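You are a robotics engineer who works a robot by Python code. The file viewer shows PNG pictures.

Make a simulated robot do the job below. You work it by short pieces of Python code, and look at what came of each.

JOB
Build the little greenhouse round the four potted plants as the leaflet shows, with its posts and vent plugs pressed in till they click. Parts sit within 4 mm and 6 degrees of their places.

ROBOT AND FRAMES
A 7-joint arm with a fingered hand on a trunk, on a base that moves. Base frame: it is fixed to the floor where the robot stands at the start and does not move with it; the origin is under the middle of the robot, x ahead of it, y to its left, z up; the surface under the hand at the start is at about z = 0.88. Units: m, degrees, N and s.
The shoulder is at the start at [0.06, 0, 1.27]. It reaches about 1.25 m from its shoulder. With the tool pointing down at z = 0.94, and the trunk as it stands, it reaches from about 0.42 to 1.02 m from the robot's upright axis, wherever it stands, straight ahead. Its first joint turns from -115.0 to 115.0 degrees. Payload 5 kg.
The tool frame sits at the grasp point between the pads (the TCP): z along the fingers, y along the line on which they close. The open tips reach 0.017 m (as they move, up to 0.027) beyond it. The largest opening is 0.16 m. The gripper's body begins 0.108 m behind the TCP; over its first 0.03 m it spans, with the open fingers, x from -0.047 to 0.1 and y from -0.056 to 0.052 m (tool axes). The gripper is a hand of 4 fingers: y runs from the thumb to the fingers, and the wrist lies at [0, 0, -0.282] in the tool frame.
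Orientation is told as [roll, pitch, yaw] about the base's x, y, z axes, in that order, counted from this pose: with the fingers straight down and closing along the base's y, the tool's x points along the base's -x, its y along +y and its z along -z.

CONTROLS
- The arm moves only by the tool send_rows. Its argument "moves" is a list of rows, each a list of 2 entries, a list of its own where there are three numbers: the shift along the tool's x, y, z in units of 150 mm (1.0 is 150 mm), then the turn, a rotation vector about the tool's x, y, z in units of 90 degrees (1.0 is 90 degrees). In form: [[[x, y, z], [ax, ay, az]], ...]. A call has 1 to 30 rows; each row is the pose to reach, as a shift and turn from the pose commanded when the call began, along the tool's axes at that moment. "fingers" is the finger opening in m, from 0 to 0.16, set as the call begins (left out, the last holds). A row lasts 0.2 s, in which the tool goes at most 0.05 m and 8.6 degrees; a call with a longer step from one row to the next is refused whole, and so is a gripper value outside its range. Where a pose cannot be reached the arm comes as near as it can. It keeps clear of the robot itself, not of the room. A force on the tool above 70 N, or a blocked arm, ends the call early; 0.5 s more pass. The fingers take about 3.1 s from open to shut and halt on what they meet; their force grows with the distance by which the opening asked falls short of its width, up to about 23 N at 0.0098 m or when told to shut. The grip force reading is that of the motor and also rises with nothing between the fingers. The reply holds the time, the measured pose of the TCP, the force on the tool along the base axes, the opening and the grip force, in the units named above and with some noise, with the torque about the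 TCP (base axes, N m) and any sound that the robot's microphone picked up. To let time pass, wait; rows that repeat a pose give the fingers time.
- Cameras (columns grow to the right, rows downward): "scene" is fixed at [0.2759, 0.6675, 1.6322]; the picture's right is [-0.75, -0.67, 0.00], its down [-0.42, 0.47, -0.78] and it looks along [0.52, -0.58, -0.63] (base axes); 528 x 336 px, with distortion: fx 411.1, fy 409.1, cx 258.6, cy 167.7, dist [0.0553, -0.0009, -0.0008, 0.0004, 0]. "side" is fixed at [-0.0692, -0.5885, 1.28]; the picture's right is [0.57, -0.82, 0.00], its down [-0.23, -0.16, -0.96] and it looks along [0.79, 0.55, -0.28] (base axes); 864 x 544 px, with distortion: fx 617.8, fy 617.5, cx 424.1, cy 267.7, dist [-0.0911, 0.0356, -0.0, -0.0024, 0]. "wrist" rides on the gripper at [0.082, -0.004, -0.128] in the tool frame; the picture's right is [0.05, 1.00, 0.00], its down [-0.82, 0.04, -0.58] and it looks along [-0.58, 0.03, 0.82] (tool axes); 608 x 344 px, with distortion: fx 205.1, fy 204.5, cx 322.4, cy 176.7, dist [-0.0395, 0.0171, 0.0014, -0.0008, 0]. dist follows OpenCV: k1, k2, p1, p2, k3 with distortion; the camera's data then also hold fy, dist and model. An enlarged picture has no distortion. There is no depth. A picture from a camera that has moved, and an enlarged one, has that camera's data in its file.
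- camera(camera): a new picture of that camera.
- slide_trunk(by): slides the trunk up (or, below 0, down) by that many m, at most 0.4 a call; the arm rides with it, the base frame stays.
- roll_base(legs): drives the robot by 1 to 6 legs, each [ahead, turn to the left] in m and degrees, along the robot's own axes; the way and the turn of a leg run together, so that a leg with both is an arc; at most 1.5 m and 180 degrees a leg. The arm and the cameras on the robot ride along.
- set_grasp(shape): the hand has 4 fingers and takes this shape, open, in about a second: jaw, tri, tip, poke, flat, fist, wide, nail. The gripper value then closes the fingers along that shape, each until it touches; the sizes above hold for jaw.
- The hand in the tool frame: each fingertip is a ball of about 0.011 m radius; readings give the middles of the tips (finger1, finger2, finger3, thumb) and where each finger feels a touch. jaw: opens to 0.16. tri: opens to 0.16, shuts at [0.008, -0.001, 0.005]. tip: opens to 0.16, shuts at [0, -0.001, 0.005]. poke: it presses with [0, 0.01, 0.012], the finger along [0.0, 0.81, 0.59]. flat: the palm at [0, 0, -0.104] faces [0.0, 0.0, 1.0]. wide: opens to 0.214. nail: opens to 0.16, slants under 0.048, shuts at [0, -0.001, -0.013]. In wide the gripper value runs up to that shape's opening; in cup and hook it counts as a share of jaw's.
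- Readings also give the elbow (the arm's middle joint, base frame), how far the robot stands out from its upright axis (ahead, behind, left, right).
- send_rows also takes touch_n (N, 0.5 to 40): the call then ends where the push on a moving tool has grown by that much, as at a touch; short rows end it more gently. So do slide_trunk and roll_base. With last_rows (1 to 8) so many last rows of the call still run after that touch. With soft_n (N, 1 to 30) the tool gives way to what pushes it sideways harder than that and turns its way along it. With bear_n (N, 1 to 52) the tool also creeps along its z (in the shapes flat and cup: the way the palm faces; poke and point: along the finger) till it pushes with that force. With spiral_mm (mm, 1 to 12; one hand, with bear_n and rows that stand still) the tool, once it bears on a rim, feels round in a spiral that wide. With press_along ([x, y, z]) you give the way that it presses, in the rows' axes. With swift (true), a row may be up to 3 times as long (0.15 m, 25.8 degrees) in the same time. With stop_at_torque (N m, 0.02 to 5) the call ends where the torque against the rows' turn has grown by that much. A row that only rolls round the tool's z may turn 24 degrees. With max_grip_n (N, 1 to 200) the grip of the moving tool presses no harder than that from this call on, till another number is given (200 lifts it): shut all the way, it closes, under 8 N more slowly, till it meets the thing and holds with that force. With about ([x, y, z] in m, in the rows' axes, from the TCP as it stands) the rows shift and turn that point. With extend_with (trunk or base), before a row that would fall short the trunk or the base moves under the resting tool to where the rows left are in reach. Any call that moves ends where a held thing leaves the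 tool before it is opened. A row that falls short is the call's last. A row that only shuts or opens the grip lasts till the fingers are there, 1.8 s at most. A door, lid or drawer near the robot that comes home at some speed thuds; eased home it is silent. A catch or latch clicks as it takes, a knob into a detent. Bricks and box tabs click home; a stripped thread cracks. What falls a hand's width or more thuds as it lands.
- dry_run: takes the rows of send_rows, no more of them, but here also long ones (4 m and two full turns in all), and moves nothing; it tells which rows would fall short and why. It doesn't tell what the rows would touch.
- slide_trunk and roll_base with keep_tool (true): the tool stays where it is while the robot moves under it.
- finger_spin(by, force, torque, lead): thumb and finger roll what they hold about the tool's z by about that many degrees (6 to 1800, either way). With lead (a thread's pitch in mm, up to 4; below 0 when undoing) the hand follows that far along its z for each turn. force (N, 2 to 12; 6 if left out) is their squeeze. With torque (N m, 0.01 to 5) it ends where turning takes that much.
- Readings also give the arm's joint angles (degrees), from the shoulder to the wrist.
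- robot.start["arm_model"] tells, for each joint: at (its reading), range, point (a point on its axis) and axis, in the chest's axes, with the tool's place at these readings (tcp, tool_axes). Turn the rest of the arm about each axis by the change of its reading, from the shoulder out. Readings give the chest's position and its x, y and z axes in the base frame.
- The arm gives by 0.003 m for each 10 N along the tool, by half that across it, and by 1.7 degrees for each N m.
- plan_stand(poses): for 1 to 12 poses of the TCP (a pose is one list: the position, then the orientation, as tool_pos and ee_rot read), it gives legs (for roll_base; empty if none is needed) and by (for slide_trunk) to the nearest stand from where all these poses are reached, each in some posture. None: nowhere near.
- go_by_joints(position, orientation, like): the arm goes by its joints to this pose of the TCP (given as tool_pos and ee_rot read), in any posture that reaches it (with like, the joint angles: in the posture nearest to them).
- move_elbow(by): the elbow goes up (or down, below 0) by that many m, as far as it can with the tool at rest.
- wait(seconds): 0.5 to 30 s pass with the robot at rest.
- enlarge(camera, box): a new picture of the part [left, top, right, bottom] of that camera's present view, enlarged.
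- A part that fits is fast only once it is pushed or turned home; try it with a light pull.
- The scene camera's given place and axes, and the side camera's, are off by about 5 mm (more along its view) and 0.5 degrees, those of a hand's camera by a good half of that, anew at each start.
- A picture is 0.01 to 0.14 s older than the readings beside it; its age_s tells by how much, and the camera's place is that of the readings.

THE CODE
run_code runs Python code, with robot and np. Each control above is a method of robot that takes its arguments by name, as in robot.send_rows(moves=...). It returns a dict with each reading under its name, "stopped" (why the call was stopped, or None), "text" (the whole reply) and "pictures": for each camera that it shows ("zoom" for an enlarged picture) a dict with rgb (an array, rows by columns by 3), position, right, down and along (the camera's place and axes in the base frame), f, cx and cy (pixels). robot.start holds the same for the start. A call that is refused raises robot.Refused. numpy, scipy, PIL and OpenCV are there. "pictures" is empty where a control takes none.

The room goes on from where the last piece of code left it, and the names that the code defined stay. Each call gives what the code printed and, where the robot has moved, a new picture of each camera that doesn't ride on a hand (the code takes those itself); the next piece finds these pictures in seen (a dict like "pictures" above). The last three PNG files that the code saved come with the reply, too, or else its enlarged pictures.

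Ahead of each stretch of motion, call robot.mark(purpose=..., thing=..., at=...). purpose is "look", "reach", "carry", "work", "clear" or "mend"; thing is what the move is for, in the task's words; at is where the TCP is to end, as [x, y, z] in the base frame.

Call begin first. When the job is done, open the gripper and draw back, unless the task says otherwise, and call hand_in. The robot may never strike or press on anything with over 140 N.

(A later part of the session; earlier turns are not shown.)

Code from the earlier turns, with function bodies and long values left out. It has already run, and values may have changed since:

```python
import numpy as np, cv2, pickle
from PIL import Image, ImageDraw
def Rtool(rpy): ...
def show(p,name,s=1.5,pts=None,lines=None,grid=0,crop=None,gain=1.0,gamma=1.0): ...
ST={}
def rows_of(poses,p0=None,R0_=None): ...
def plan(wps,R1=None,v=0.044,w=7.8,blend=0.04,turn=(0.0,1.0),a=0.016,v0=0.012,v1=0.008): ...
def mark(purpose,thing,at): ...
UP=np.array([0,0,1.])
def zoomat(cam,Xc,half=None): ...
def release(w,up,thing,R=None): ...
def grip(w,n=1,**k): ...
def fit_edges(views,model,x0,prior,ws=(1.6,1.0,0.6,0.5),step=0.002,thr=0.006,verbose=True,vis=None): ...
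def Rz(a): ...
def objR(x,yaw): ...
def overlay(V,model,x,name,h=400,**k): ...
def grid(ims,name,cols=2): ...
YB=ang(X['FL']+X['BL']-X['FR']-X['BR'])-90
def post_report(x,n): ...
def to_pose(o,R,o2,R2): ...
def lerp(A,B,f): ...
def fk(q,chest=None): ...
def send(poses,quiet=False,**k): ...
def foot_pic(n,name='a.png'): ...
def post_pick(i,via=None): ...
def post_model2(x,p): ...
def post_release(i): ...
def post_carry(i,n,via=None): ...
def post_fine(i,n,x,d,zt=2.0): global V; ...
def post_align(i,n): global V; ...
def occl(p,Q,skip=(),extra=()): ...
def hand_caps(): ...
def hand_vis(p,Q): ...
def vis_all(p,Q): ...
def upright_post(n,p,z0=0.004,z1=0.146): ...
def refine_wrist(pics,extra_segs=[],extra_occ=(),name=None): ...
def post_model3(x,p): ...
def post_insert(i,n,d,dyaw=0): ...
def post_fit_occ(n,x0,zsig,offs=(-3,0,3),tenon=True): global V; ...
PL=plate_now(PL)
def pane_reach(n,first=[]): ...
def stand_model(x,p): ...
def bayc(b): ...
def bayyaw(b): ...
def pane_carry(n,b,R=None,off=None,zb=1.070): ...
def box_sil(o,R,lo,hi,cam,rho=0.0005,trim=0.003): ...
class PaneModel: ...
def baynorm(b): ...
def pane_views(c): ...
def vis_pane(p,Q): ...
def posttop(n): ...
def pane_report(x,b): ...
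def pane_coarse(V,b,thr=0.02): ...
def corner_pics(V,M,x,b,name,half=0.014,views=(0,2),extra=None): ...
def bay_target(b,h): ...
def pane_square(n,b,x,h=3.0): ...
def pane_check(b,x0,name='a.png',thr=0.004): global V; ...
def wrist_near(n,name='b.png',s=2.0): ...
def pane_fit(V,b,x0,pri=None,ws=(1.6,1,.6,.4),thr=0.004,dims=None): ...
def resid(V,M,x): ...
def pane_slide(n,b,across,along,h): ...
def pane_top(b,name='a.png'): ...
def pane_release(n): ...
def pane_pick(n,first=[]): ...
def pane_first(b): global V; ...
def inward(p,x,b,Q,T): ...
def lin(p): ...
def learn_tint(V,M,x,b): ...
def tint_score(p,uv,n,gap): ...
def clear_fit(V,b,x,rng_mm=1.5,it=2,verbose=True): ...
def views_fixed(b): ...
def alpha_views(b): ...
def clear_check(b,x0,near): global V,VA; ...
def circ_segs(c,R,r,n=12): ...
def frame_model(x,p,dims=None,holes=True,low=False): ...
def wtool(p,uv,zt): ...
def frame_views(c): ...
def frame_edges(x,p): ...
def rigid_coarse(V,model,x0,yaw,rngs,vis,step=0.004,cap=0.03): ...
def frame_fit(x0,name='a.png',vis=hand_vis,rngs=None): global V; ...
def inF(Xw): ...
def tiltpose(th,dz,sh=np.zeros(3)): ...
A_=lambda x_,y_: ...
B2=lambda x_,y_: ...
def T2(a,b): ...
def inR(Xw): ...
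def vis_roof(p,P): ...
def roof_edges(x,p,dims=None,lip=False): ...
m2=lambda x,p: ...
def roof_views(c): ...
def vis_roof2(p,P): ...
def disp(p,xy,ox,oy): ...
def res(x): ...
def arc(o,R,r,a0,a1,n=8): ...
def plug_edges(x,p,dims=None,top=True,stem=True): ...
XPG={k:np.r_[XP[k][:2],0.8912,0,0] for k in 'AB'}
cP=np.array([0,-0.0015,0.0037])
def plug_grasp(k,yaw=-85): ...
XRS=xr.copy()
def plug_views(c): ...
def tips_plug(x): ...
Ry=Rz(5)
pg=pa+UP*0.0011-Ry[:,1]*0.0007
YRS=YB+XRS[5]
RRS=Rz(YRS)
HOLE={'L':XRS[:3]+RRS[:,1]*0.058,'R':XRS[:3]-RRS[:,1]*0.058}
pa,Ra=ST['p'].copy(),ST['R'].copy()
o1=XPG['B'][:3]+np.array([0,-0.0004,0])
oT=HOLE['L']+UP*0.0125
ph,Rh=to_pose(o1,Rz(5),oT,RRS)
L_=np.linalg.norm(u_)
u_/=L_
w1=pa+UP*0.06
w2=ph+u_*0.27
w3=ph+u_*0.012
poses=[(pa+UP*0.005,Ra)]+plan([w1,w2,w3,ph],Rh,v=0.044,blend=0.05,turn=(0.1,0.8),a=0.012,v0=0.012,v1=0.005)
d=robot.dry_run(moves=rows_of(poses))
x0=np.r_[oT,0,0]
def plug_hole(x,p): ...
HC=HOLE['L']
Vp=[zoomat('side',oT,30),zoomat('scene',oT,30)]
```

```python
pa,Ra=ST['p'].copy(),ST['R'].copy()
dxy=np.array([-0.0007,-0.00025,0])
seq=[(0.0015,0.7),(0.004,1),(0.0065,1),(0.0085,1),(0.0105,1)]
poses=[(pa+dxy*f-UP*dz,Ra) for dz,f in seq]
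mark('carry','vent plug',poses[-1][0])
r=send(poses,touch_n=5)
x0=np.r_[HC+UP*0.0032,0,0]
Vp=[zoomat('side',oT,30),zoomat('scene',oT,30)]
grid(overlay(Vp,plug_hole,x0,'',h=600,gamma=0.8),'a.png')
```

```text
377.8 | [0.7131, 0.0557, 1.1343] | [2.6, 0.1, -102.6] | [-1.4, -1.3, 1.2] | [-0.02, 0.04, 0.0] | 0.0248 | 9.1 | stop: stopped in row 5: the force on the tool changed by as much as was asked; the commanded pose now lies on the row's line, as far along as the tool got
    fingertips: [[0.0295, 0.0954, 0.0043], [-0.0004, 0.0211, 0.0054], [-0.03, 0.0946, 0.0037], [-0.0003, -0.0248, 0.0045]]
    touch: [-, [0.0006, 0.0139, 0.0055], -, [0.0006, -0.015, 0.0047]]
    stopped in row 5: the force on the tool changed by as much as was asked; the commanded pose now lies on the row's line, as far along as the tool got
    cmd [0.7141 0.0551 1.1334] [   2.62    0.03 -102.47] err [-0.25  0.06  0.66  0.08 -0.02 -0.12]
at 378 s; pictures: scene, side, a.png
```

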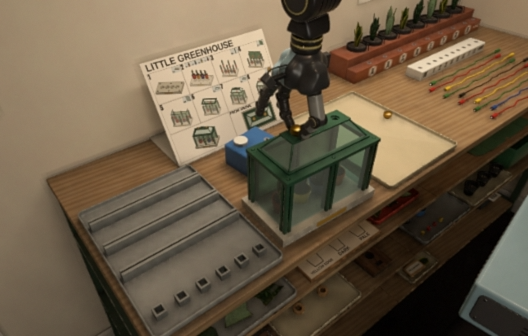

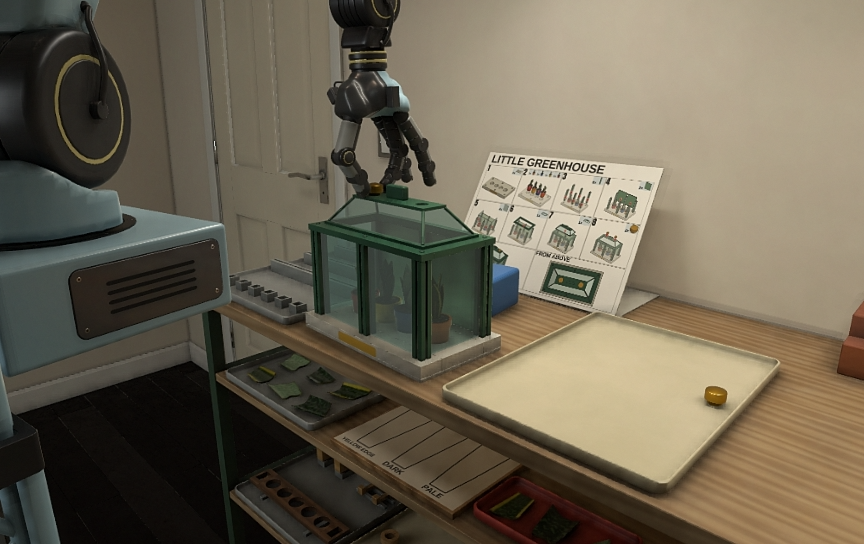

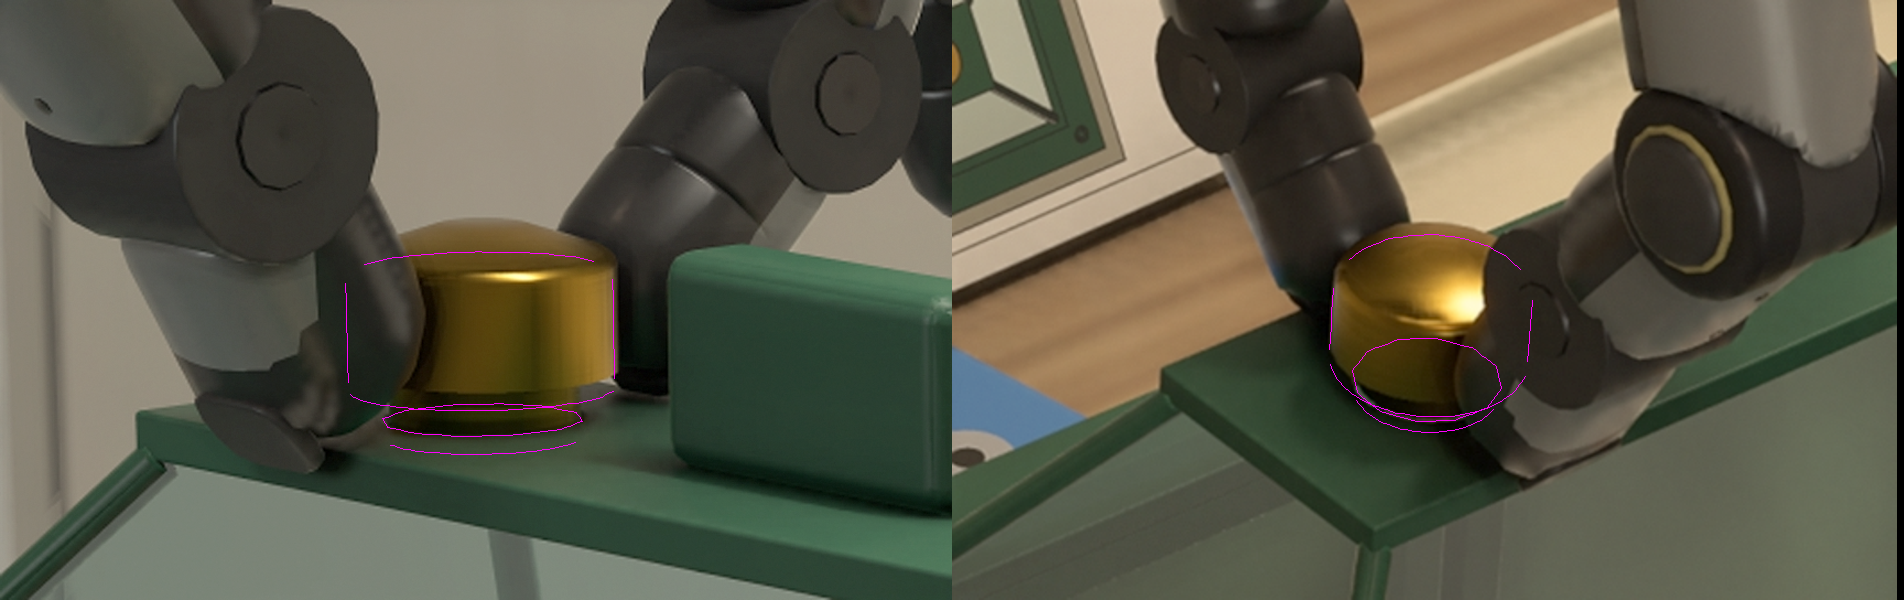

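```python
pa,Ra=ST['p'].copy(),ST['R'].copy()
poses=[(pa-UP*dz,Ra) for dz in (0.0,0.001,0.003,0.005,0.007,0.009,0.011,0.0125)]
mark('work','vent plug',poses[-1][0])
r=send(poses,fingers=0.0,max_grip_n=200,touch_n=24)
print(r.get('heard'))
x0=np.r_[HC,0,0]
Vp=[zoomat('side',oT,30),zoomat('scene',oT,30)]
grid(overlay(Vp,plug_hole,x0,'',h=600,gamma=0.8),'a.png')
```

```text
380.1 | [0.7151, 0.0558, 1.1322] | [2.9, 0.3, -102.4] | [-1.0, -0.2, 3.2] | [0.02, 0.06, 0.01] | 0.0252 | 22.5 | stop: stopped in row 8: the force on the tool changed by as much as was asked; the commanded pose now lies on the row's line, as far along as the tool got
    fingertips: [[0.0303, 0.0947, 0.0047], [0.0006, 0.0196, 0.0048], [-0.0307, 0.0937, 0.0037], [-0.0003, -0.0248, 0.0036]]
    touch: [-, [0.0001, 0.0132, 0.0052], -, [-0.0004, -0.0149, 0.0041]]
    stopped in row 8: the force on the tool changed by as much as was asked; the commanded pose now lies on the row's line, as far along as the tool got
    cmd [0.7143 0.0551 1.132 ] [   2.57    0.01 -102.44] err [ 0.79  0.8  -0.17  0.22 -0.4  -0.02]
None
at 380 s; pictures: scene, side, a.png
```

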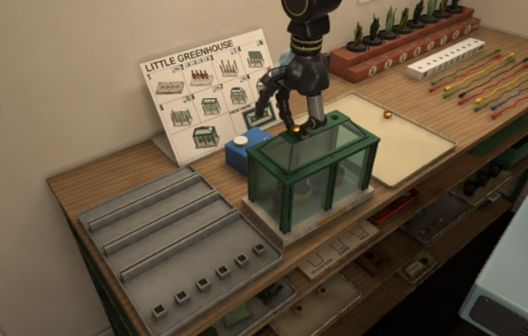

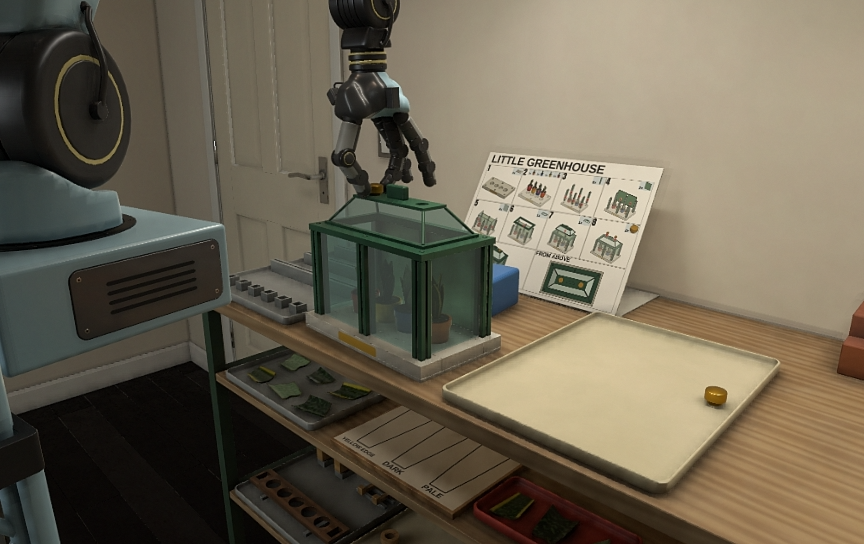

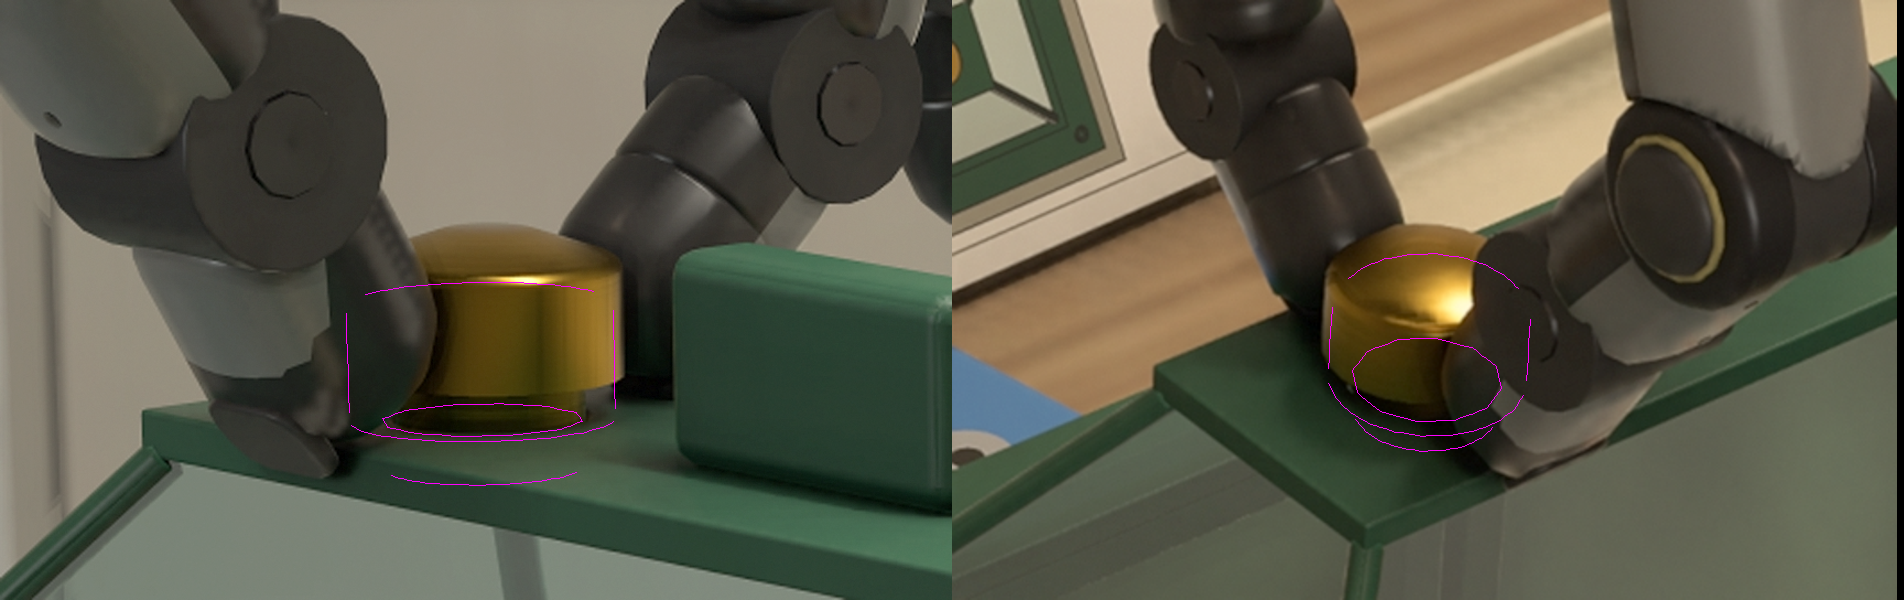

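```python
Vr=roof_views(XRS[:3])
xr,sd=fit_edges(Vr,roof_edges,XRS,[.003]*3+[2,2,2],ws=(1.5,1.2,.8,.5),vis=hand_vis)
print(xr,(xr[:2]-PL[:2])*1000); XRS=xr.copy(); RRS=Rz(YB+XRS[5])
HOLE={'L':XRS[:3]+RRS[:,1]*0.058,'R':XRS[:3]-RRS[:,1]*0.058}; HC=HOLE['L']; print(HC)
pa,Ra=ST['p'].copy(),ST['R'].copy()
Rp_=Rtool([0.6,0,-102.45])
pu=pa+UP*0.022+RRS[:,0]*0.0002
mark('work','vent plug',pu)
r=send([(pa,Ra)]+[lerp((pa,Ra),(pu,Rp_),f) for f in (0.1,0.38,0.72,0.93,1)],fingers=0.036)
Vp=[zoomat('side',oT,30),zoomat('scene',oT,30)]
grid(overlay(Vp,plug_hole,np.r_[HC+UP*0.0047,0,0],'',h=600,gamma=0.8),'a.png')
tips_plug(np.r_[HC+UP*0.0047,0,0])
```

```text
fit: n [589, 340, 261] med|r| mm 0.056 inl 0.94
[ 0.7023 -0.0007  1.1143 -0.0119  0.0164  0.0127] [ 1.6429 -0.735 ]
[0.715  0.0559 1.1143]
382.6 | [0.7149, 0.0562, 1.153] | [0.8, 0.0, -102.3] | [-0.5, -0.3, 0.0] | [0.0, 0.01, 0.01] | 0.0367 | 0.1 | stop: None
    fingertips: [[0.03, 0.1242, -0.0133], [0.0003, 0.0285, 0.0053], [-0.0296, 0.124, -0.0147], [-0.0005, -0.03, 0.0046]]
    cmd [0.7145 0.055  1.154 ] [   0.6     0.   -102.45] err [ 0.35  0.54 -1.03 -0.05 -0.2   0.07]
    tip 1 [27.9  0.5 28.3]
    tip 3 [-30.6  -0.4  28.2]
at 383 s; pictures: scene, side, a.png
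```

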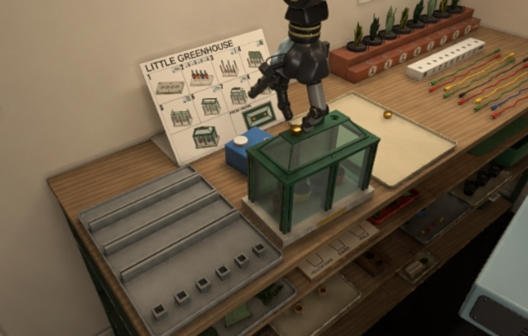

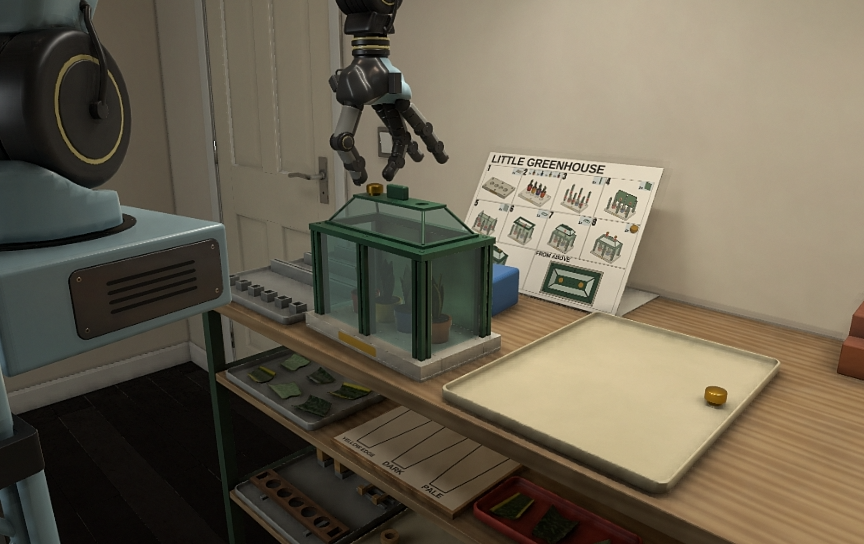

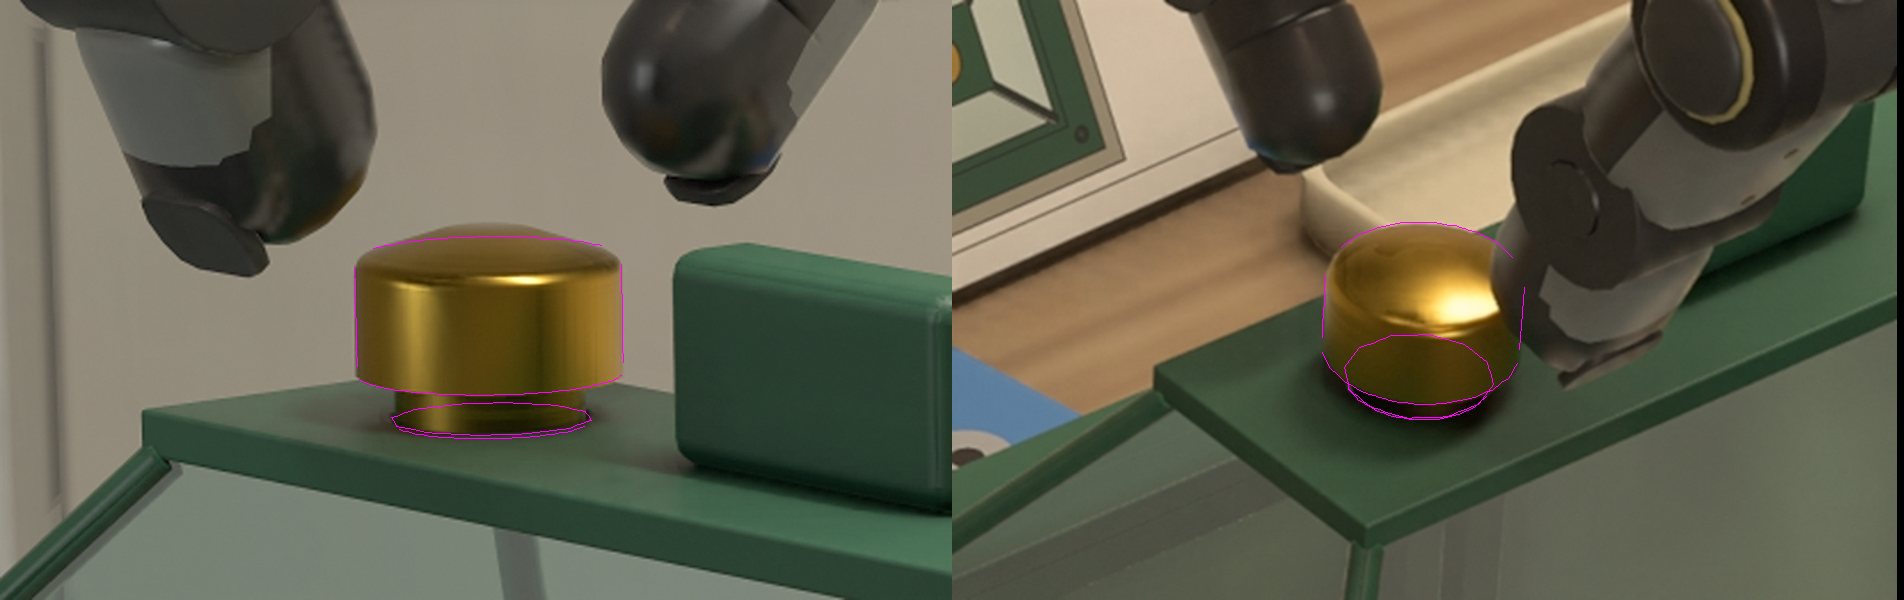

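```python
pa,Ra=ST['p'].copy(),ST['R'].copy()
sh=RRS[:,0]*0.0013
poses=[(pa+sh*f,Ra) for f in (0.4,0.8,1,1)]+[(pa+sh-UP*dz,Ra) for dz in (0.002,0.005,0.008,0.011,0.0135,0.016,0.0185,0.021)]
mark('work','vent plug',pa+sh-UP*0.010)
r=send(poses,fingers=0.0,max_grip_n=200,touch_n=26)
print(r.get('heard'))
Vp=[zoomat('side',oT,30),zoomat('scene',oT,30)]
grid(overlay(Vp,plug_hole,np.r_[HC,0,0],'',h=600,gamma=0.8),'a.png')
tips_plug(np.r_[HC,0,0])
```

```text
387.1 | [0.717, 0.0561, 1.1473] | [0.7, 0.0, -102.4] | [-1.9, -0.4, 4.2] | [-0.01, 0.03, -0.01] | 0.0 | 22.4 | stop: stopped in row 12: the force on the tool changed by as much as was asked; the commanded pose now lies on the row's line, as far along as the tool got
    fingertips: [[0.0299, 0.0951, 0.005], [-0.0002, 0.0077, 0.0051], [-0.0297, 0.0955, 0.0055], [-0.0005, -0.0089, 0.0025]]
    heard: snap
    stopped in row 12: the force on the tool changed by as much as was asked; the commanded pose now lies on the row's line, as far along as the tool got
    cmd [0.7156 0.0547 1.147 ] [   0.62    0.01 -102.46] err [ 0.86  1.11  0.46 -0.03 -0.05 -0.  ]
snap
    tip 1 [ 9.2  0.3 27.2]
    tip 3 [-7.5 -0.  29.6]
at 387 s; pictures: scene, side, a.png
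```

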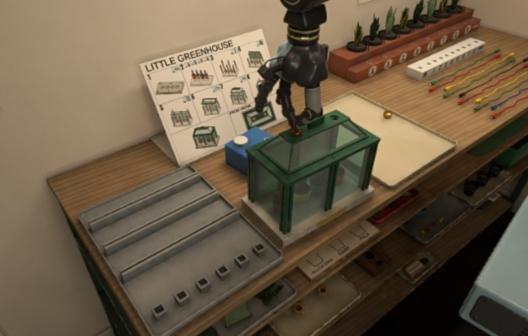

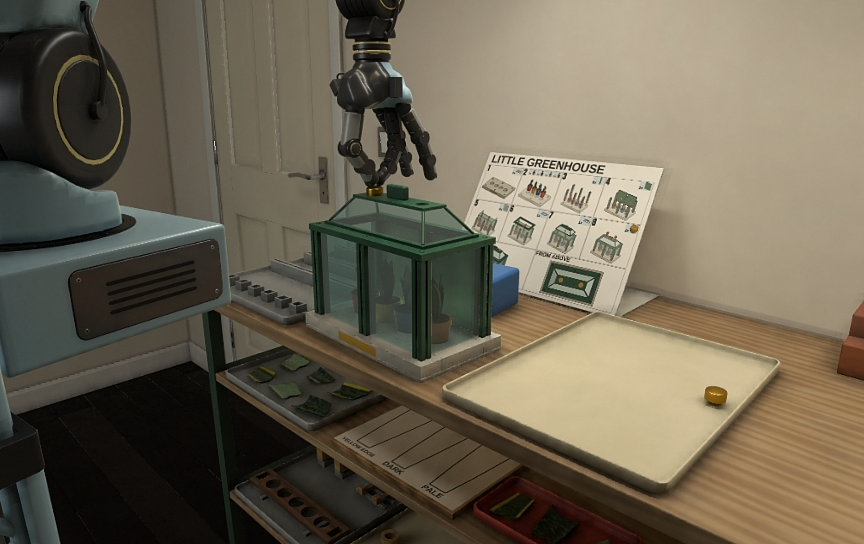

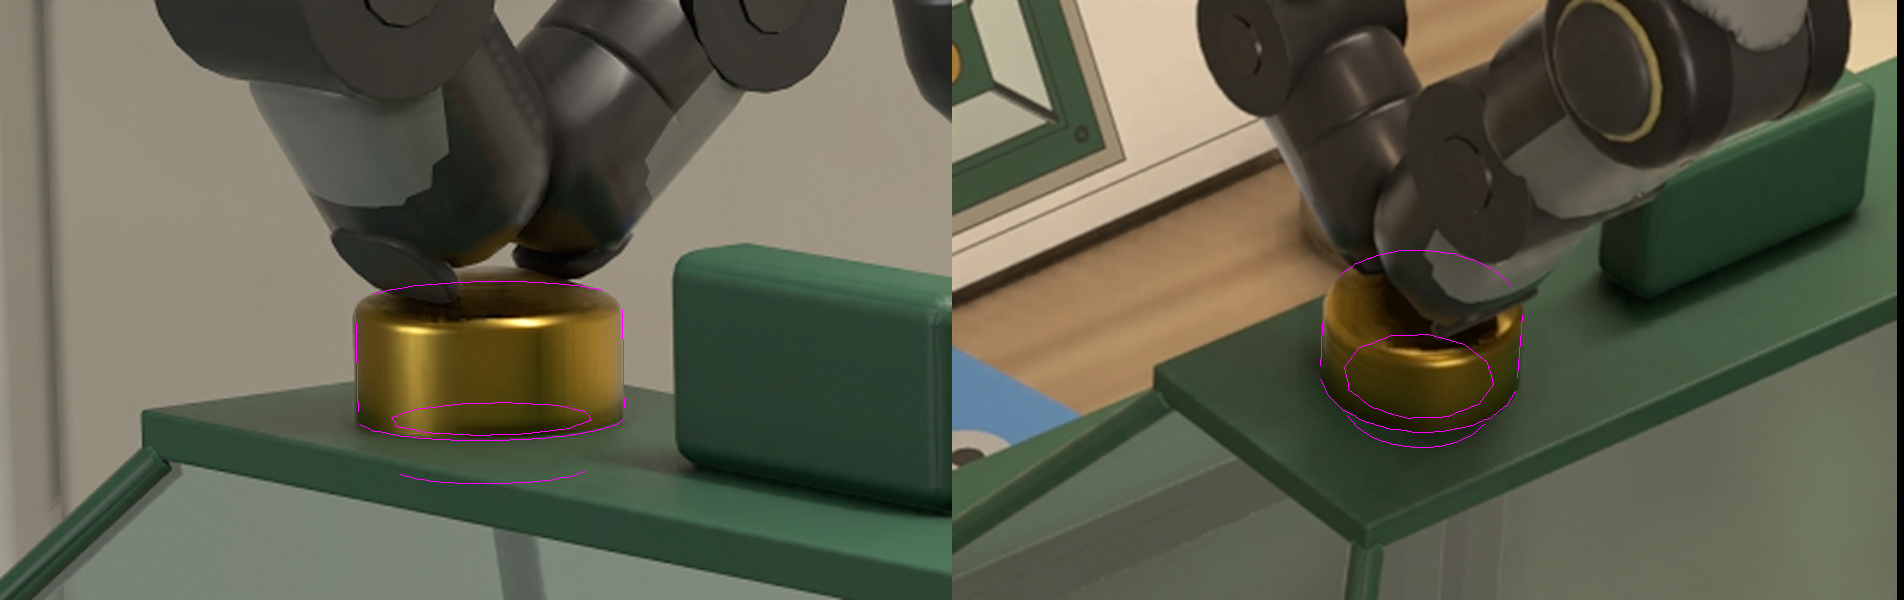

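```python
def pull_check(HC,tag):
    pa,Ra=ST['p'].copy(),ST['R'].copy()
    Rq=Rtool([0.8,0,-102.45])
    pq=np.r_[HC[:2]+(RRS[:,0]*0.0004-RRS[:,1]*0.0007)[:2],1.1343]
    mark('work','vent plug',pq)
    zs=(0.0015,0.002,0.0015,-0.001,-0.006,-0.0105)
    poses=[(np.r_[lerp((pa,Ra),(pq,Rq),f)[0][:2],pa[2]+dz],lerp((pa,Ra),(pq,Rq),f)[1]) for dz,f in zip(zs,(0.1,0.4,0.7,1,1,1))]+[(pq,Rq)]
    r=send(poses,fingers=0.037)
    r=grip(0.012,max_grip_n=10)
    tips_plug(np.r_[HC,0,0])
    t_=r.get('touch')
    if not t_ or t_[1] is None or t_[3] is None: return None
    r=send([(pq+UP*0.0015,Rq),(pq+UP*0.003,Rq),(pq+UP*0.003,Rq)])
    return pq,Rq
PQ=pull_check(HC,'L')
Vr=roof_views(XRS[:3])
xs=rigid_coarse(Vr,roof_edges,XRS,YB,[(-1,0),(0,),(0,1,2),(0,.4,.8),(0,),(0,)],hand_vis)
xr,sd=fit_edges(Vr,roof_edges,xs,[.003]*3+[2,2,2],ws=(1.5,1.2,.8,.5),vis=hand_vis)
hn=xr[:3]+objR(xr,YB)[:,1]*0.058
print(xr,'hole rose',(hn-HC)*1000)
Vp=[zoomat('side',oT,30),zoomat('scene',oT,30)]
grid(overlay(Vp,plug_hole,np.r_[hn,0,0],'',h=600,gamma=0.8),'a.png')
show(Vr[0],'b.png',1.5,gamma=0.8)
```

```text
388.9 | [0.715, 0.0542, 1.1335] | [0.8, 0.0, -102.3] | [1.0, 0.0, -0.1] | [0.0, -0.03, -0.02] | 0.0369 | 0.1 | stop: None
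    fingertips: [[0.0298, 0.1179, -0.009], [-0.0003, 0.0289, 0.0058], [-0.03, 0.1201, -0.01], [0.0009, -0.0299, 0.004]]
    cmd [0.7153 0.0551 1.1343] [   0.8     0.   -102.45] err [-0.03 -0.99 -1.16 -0.    0.04  0.09]
390.5 | [0.7147, 0.0543, 1.1332] | [0.8, 0.0, -102.3] | [-1.3, 0.0, 0.2] | [0.0, -0.02, -0.01] | 0.0266 | 10.3 | stop: None
    mean force: [-0.69, 0.07, -0.17]
    fingertips: [[0.0301, 0.106, 0.0002], [-0.0001, 0.021, 0.0051], [-0.03, 0.103, 0.0011], [0.0001, -0.0254, 0.0027]]
    touch: [-, [0.0003, 0.0127, 0.0051], -, [0.0002, -0.0141, 0.0047]]
    cmd [0.7153 0.0551 1.1343] [   0.8     0.   -102.45] err [-0.3  -0.88 -1.41  0.    0.04  0.09]
    tip 1 [20.6 -1.8 13.3]
    tip 3 [-25.8  -1.7  15.1]
391.2 | [0.716, 0.0546, 1.1368] | [0.8, 0.0, -102.3] | [-1.1, 0.3, -0.3] | [0.0, 0.02, 0.01] | 0.0264 | 9.6 | stop: None
    fingertips: [[0.029, 0.1004, 0.0019], [-0.0001, 0.021, 0.0051], [-0.0303, 0.0944, 0.0044], [0.0001, -0.0245, 0.0036]]
    touch: [-, [0.0001, 0.0134, 0.0064], -, [0.0, -0.0138, 0.0049]]
    cmd [0.7153 0.0551 1.1373] [   0.8     0.   -102.45] err [ 1.04  0.2  -0.69 -0.01  0.04  0.04]
    fit: n [590, 365, 284] med|r| mm 0.072 inl 0.95
[ 0.7032 -0.0006  1.1165  0.8729  0.5273 -0.0385] hole rose [0.8762 0.0845 3.0031]
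at 391 s; pictures: scene, side, a.png, b.png
```

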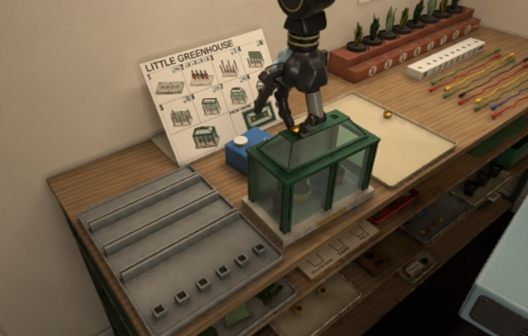

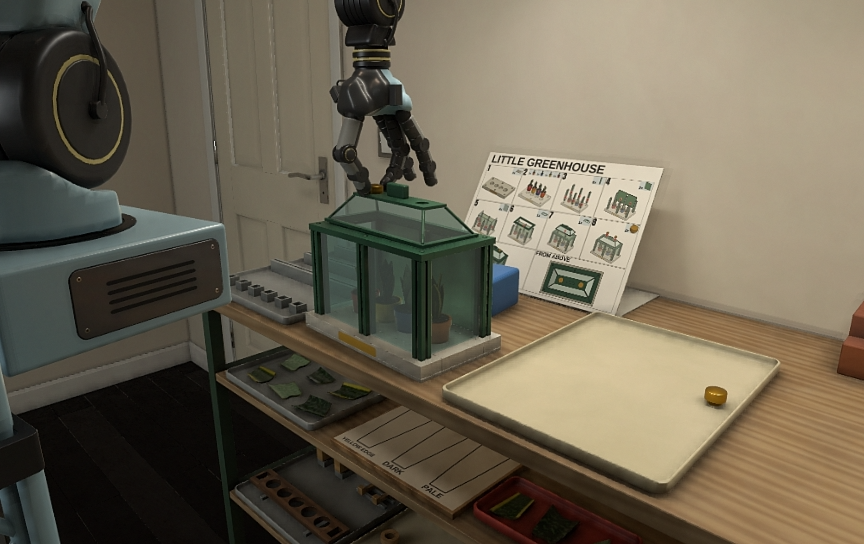

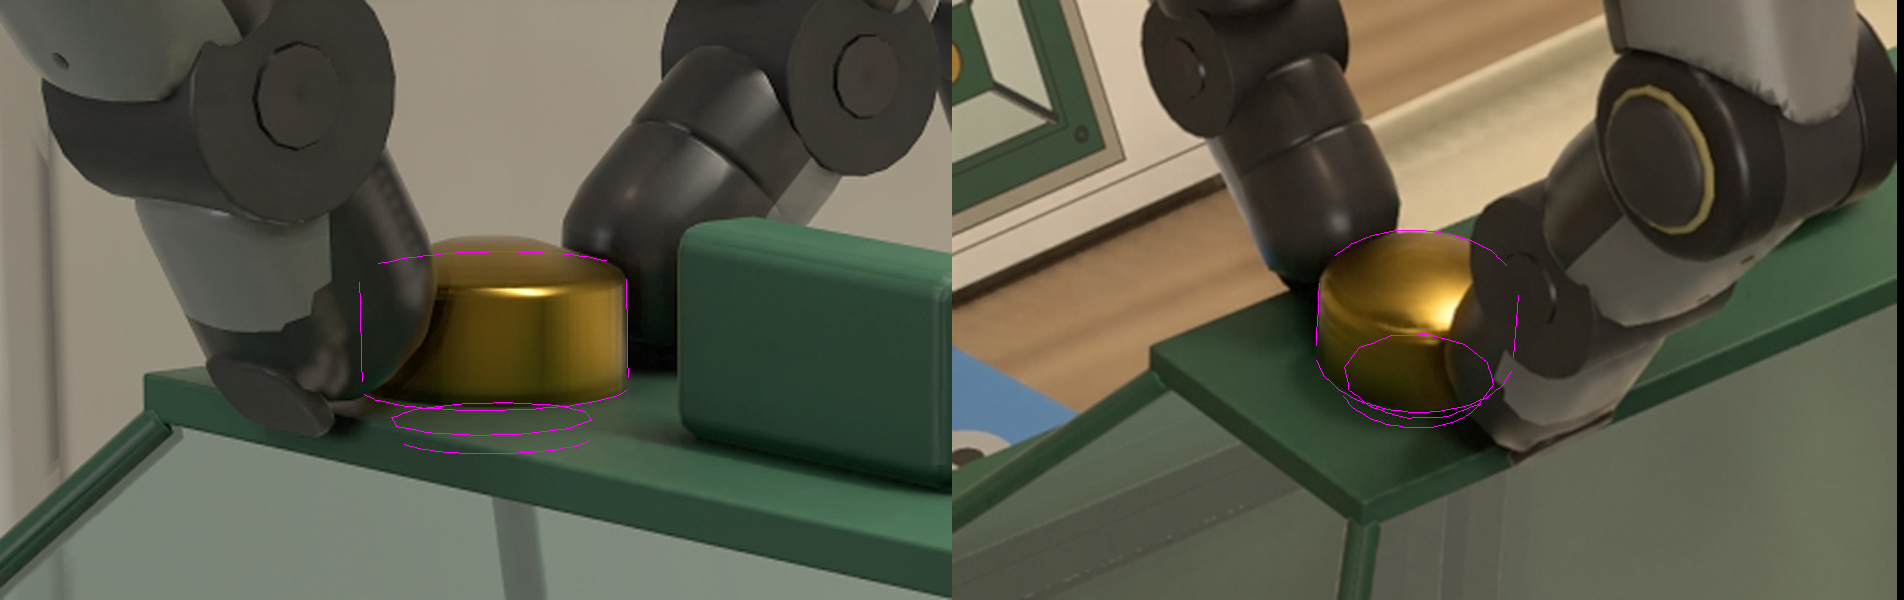

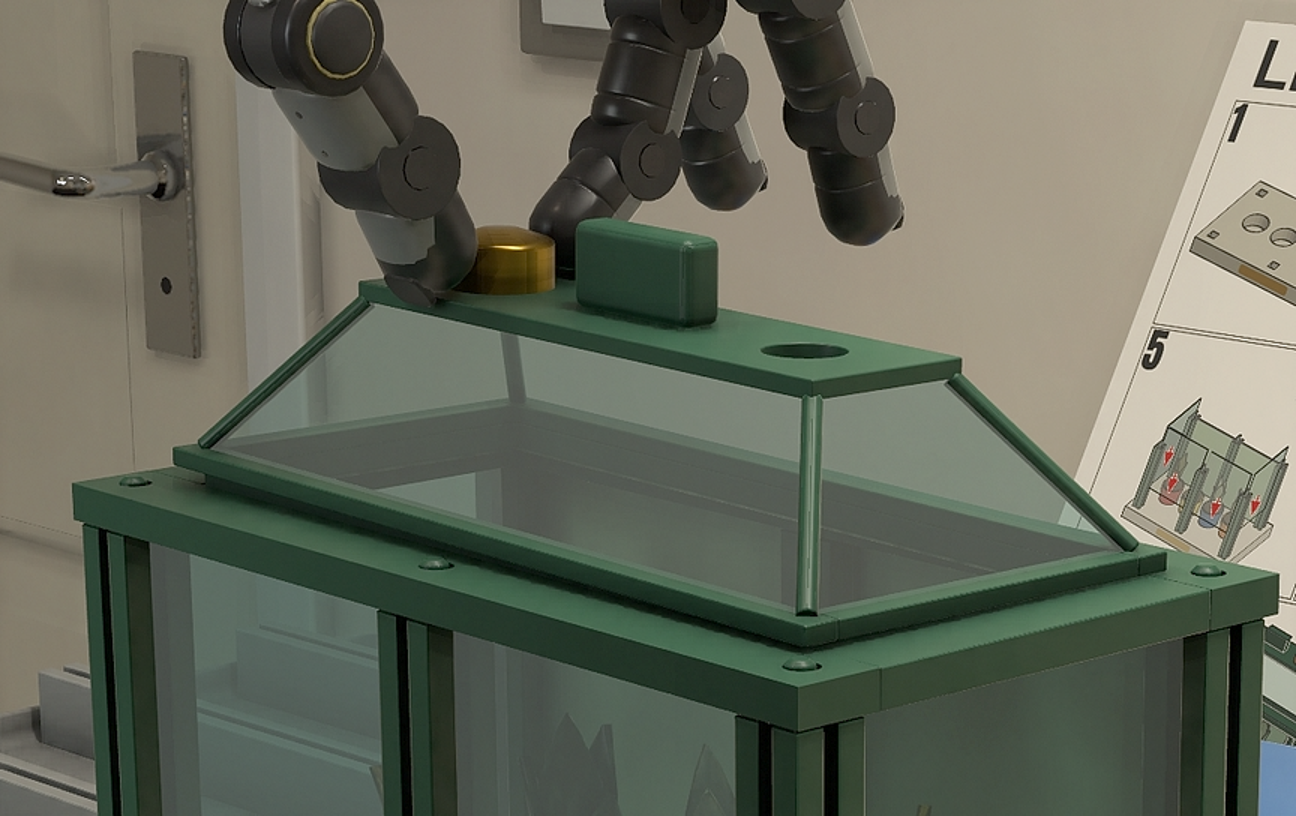

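```python
pq,Rq=PQ
pb=pq-RRS[:,0]*0.002-UP*0.0006
mark('work','vent plug',pb)
r=send([(pq+UP*0.0018-RRS[:,0]*0.0014,Rq),(pb,Rq)],quiet=True)
r=release(0.040,UP*0.030,'vent plug')
Vr=roof_views(XRS[:3])
xr,sd=fit_edges(Vr,roof_edges,XRS,[.003]*3+[2,2,2],ws=(2,1.5,1.2,.8,.5),vis=hand_vis)
print('roof',xr,(xr[:2]-PL[:2])*1000); XRS=xr.copy(); RRS=Rz(YB+XRS[5])
HOLE={'L':XRS[:3]+RRS[:,1]*0.058,'R':XRS[:3]-RRS[:,1]*0.058}
VA_=plug_views(XPG['A'][:3])
xa,sd=fit_edges(VA_,lambda x,p: plug_edges(np.r_[x[:3],0,0],p,stem=False),XPG['A'][:3],[.003]*3,ws=(1.5,1.0,.6,.4),step=0.0007); print('plug A moved',(xa-XPG['A'][:3])*1000)
RGp=Rtool([1.3,0,-85]); pG=XPG['A'][:3]-RGp@cP-Rz(5)[:,1]*0.0004; pG[2]=0.9103
pa=ST['p'].copy()
w1=np.array([0.725,-0.19,1.172]); w2=pG+np.array([-0.003,0.035,0.11]); w3=pG+UP*0.05
poses=plan([pa+np.array([0,-0.03,0.008]),w1,w2,w3,pG],RGp,v=0.044,blend=0.05,turn=(0.3,0.85),a=0.012,v0=0.012,v1=0.005)
print(len(poses),[q[0].round(3).tolist() for q in poses])
if np.abs(xa-XPG['A'][:3]).max()<0.0015:
    mark('reach','vent plug',pG)
    r=send(poses,max_grip_n=9)
Vp=plug_views(XPG['A'][:3])
grid(overlay(Vp,plug_edges,XPG['A'],'',h=480,gamma=0.8),'a.png'); tips_plug(XPG['A'])
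show(ST['w'],'c.png',4,crop=(240,110,400,220),lines=circ_segs(XPG['A'][:3]+UP*0.0124,np.eye(3),0.0138))
```

```text
cmd [0.7133 0.0556 1.1337] [   0.8     0.   -102.45] err [ 0.29  0.83 -0.98  0.05 -0.    0.08]
394.1 | [0.7133, 0.0564, 1.1629] | [0.8, 0.0, -102.3] | [0.2, -0.1, -0.1] | [0.02, -0.01, 0.0] | 0.0402 | 0.0 | stop: None
    fingertips: [[0.0295, 0.1237, -0.0147], [0.0001, 0.0301, 0.0059], [-0.0294, 0.1237, -0.0134], [0.0002, -0.0322, 0.0039]]
    cmd [0.7133 0.0556 1.1637] [   0.8     0.   -102.45] err [ 0.64  1.03 -0.81  0.01  0.05  0.13]
    fit: n [627, 389, 329] med|r| mm 0.058 inl 0.96
roof [ 0.7013 -0.0001  1.1143 -0.0135 -0.0078  0.2063] [ 0.6533 -0.1295]
    fit: n [118, 118] med|r| mm 0.138 inl 0.98
plug A moved [-0.1434 -0.0103  0.1127]
19 [[0.714, 0.038, 1.168], [0.714, 0.008, 1.171], [0.716, -0.032, 1.172], [0.719, -0.076, 1.172], [0.721, -0.119, 1.172], [0.723, -0.162, 1.171], [0.726, -0.204, 1.161], [0.728, -0.243, 1.142], [0.73, -0.281, 1.121], [0.732, -0.318, 1.1], [0.735, -0.356, 1.079], [0.737, -0.394, 1.058], [0.739, -0.431, 1.036], [0.741, -0.463, 1.01], [0.742, -0.483, 0.981], [0.743, -0.492, 0.954], [0.743, -0.495, 0.932], [0.744, -0.496, 0.918], [0.744, -0.496, 0.91]]
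398.2 | [0.7443, -0.4947, 0.9098] | [1.2, 0.0, -84.9] | [-0.3, 0.8, -1.0] | [0.02, 0.01, 0.0] | 0.0402 | 0.2 | stop: None
    fingertips: [[0.0295, 0.1237, -0.0147], [0.0001, 0.0301, 0.0059], [-0.0294, 0.1237, -0.0134], [0.0002, -0.0322, 0.0039]]
    cmd [ 0.7435 -0.4958  0.9103] [  1.3   0.  -85. ] err [ 1.25  0.83 -0.99 -0.01  0.1   0.03]
    tip 1 [32.   0.8 12.5]
    tip 3 [-30.3   0.8  13.2]
at 398 s; pictures: scene, side, a.png, c.png
```

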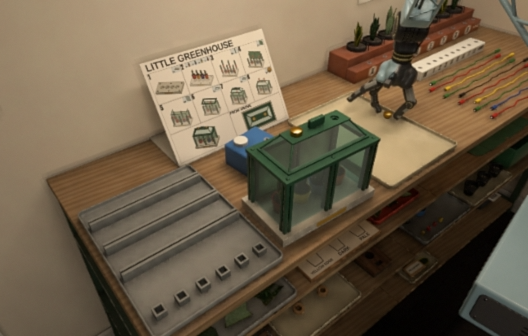

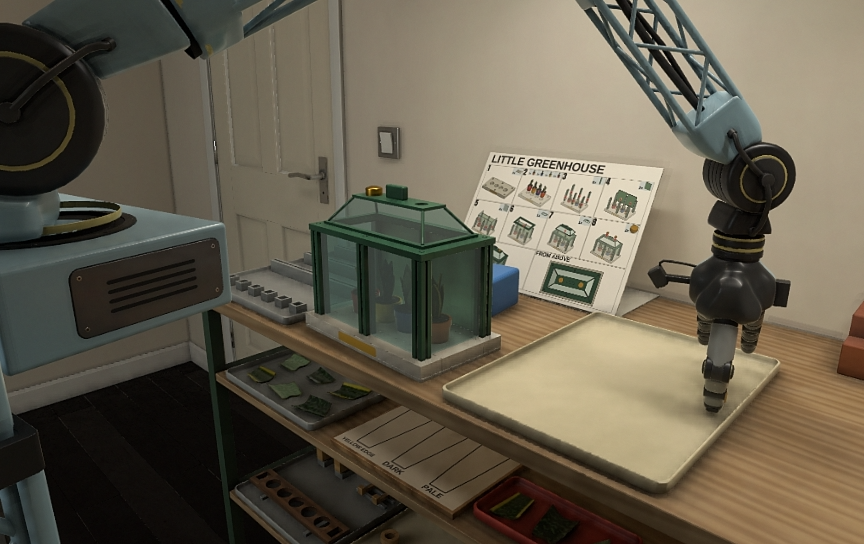

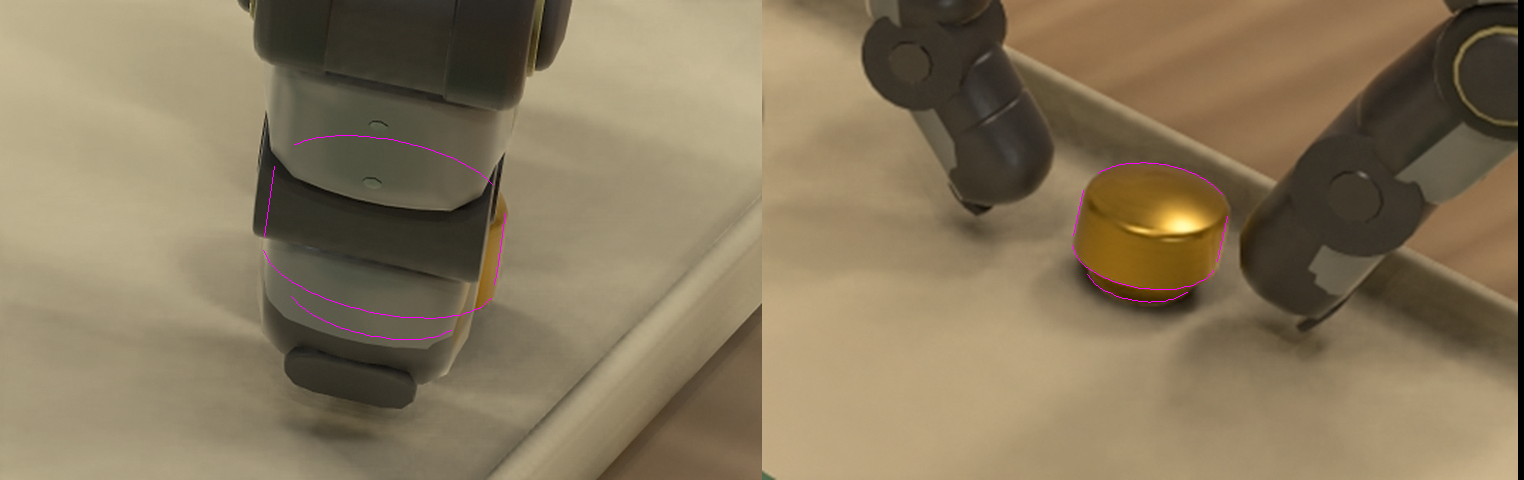

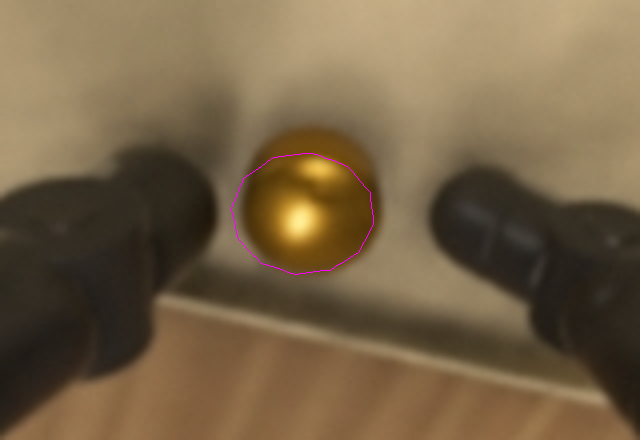

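```python
pa=ST['p'].copy(); Ry=Rz(5)
pg=pa+UP*0.0003-Ry[:,1]*0.0005-Ry[:,0]*0.001
mark('reach','vent plug',pg)
r=send([(pg,ST['R'])]*5,fingers=0.010,max_grip_n=9)
tips_plug(XPG['A'])
Vp=plug_views(XPG['A'][:3])
grid(overlay(Vp,plug_edges,XPG['A'],'',h=480,gamma=0.8),'b.png')
t_=r.get('touch'); f_=r['fingertips']
good=t_ and t_[1] and t_[3] and abs(t_[1][0])<0.0025 and abs(t_[3][0])<0.0025 and (t_[1][2]-f_[1][2]+t_[3][2]-f_[3][2])/2<0.0012
print('good',good)
if good:
    pa,Ra=ST['p'].copy(),ST['R'].copy()
    o1=XPG['A'][:3]+np.array([0.0005,0.0,0.001])
    HC=HOLE['R']; oT=HC+UP*0.0125
    ph,Rh=to_pose(o1,Rz(5),oT,RRS)
    u_=(pa-ph); u_[2]=0; u_/=np.linalg.norm(u_)
    w1=pa+UP*0.06; w2=ph+u_*0.20; w2[2]=1.160; w3=ph+u_*0.012; w3[2]=1.170
    poses=[(pa+UP*0.005,Ra)]+plan([w1,w2,w3,ph],Rh,v=0.044,blend=0.05,turn=(0.1,0.8),a=0.012,v0=0.012,v1=0.005)
    for q in poses:
        oc=q[0]+q[1]@(Ra.T@(o1-pa)); print((RRS.T@(oc-XRS[:3])*1000).round(0),end=' ')
    mark('carry','vent plug',ph)
    r=send(poses)
    Vp=[zoomat('side',oT,30),zoomat('scene',oT,30)]
    grid(overlay(Vp,plug_hole,np.r_[oT,0,0],'',h=600,gamma=0.8),'a.png')
    show(ST['w'],'c.png',4,crop=(240,110,400,220),lines=circ_segs(HC,np.eye(3),0.0105)+circ_segs(oT,np.eye(3),0.0138)+circ_segs(oT+UP*0.0124,np.eye(3),0.0135))
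```

```text
399.7 | [0.7418, -0.4962, 0.9093] | [1.2, 0.0, -84.9] | [0.2, -0.1, 0.2] | [-0.02, 0.0, 0.03] | 0.0247 | 8.6 | stop: None
    mean force: [-0.12, -0.32, 0.32]
    fingertips: [[0.0303, 0.1092, -0.0035], [-0.001, 0.0212, 0.0053], [-0.0294, 0.1074, -0.0024], [0.0002, -0.0245, 0.0049]]
    touch: [-, [0.0009, 0.0127, 0.0065], -, [-0.0004, -0.0142, 0.0037]]
    cmd [ 0.7426 -0.4963  0.9106] [  1.3   0.  -85. ] err [-0.41  0.82 -0.74 -0.01  0.09  0.04]
    tip 1 [20.5 -1.6 12.4]
    tip 3 [-25.2  -0.5  11.9]
good True
[ 147. -475. -217.] [ 147. -475. -205.] [ 145. -469. -177.] [ 138. -450. -144.] [ 128. -420. -117.] [ 117. -389.  -91.] [ 106. -357.  -65.] [  95. -326.  -39.] [  84. -295.  -13.] [  72. -262.   12.] [  59. -225.   26.] [  45. -186.   31.] [  32. -148.   33.] [  20. -116.   35.] [ 11. -90.  34.] [  5. -72.  28.] [  1. -62.  19.] [  0. -58.  12.] 403.9 | [0.6895, -0.0567, 1.1461] | [1.2, 0.2, -102.3] | [0.0, -0.1, -0.1] | [0.02, -0.03, -0.04] | 0.0247 | 9.0 | stop: None
    fingertips: [[0.03, 0.094, 0.0052], [-0.001, 0.0212, 0.0053], [-0.0292, 0.0935, 0.0041], [0.0002, -0.0245, 0.0049]]
    touch: [-, [0.0, 0.013, 0.0063], -, [0.0006, -0.0142, 0.0041]]
    cmd [ 0.6886 -0.0575  1.1452] [   1.3     0.   -102.46] err [0.86 0.87 0.28 0.19 0.01 0.21]
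at 404 s; pictures: scene, side, b.png, a.png, c.png
```

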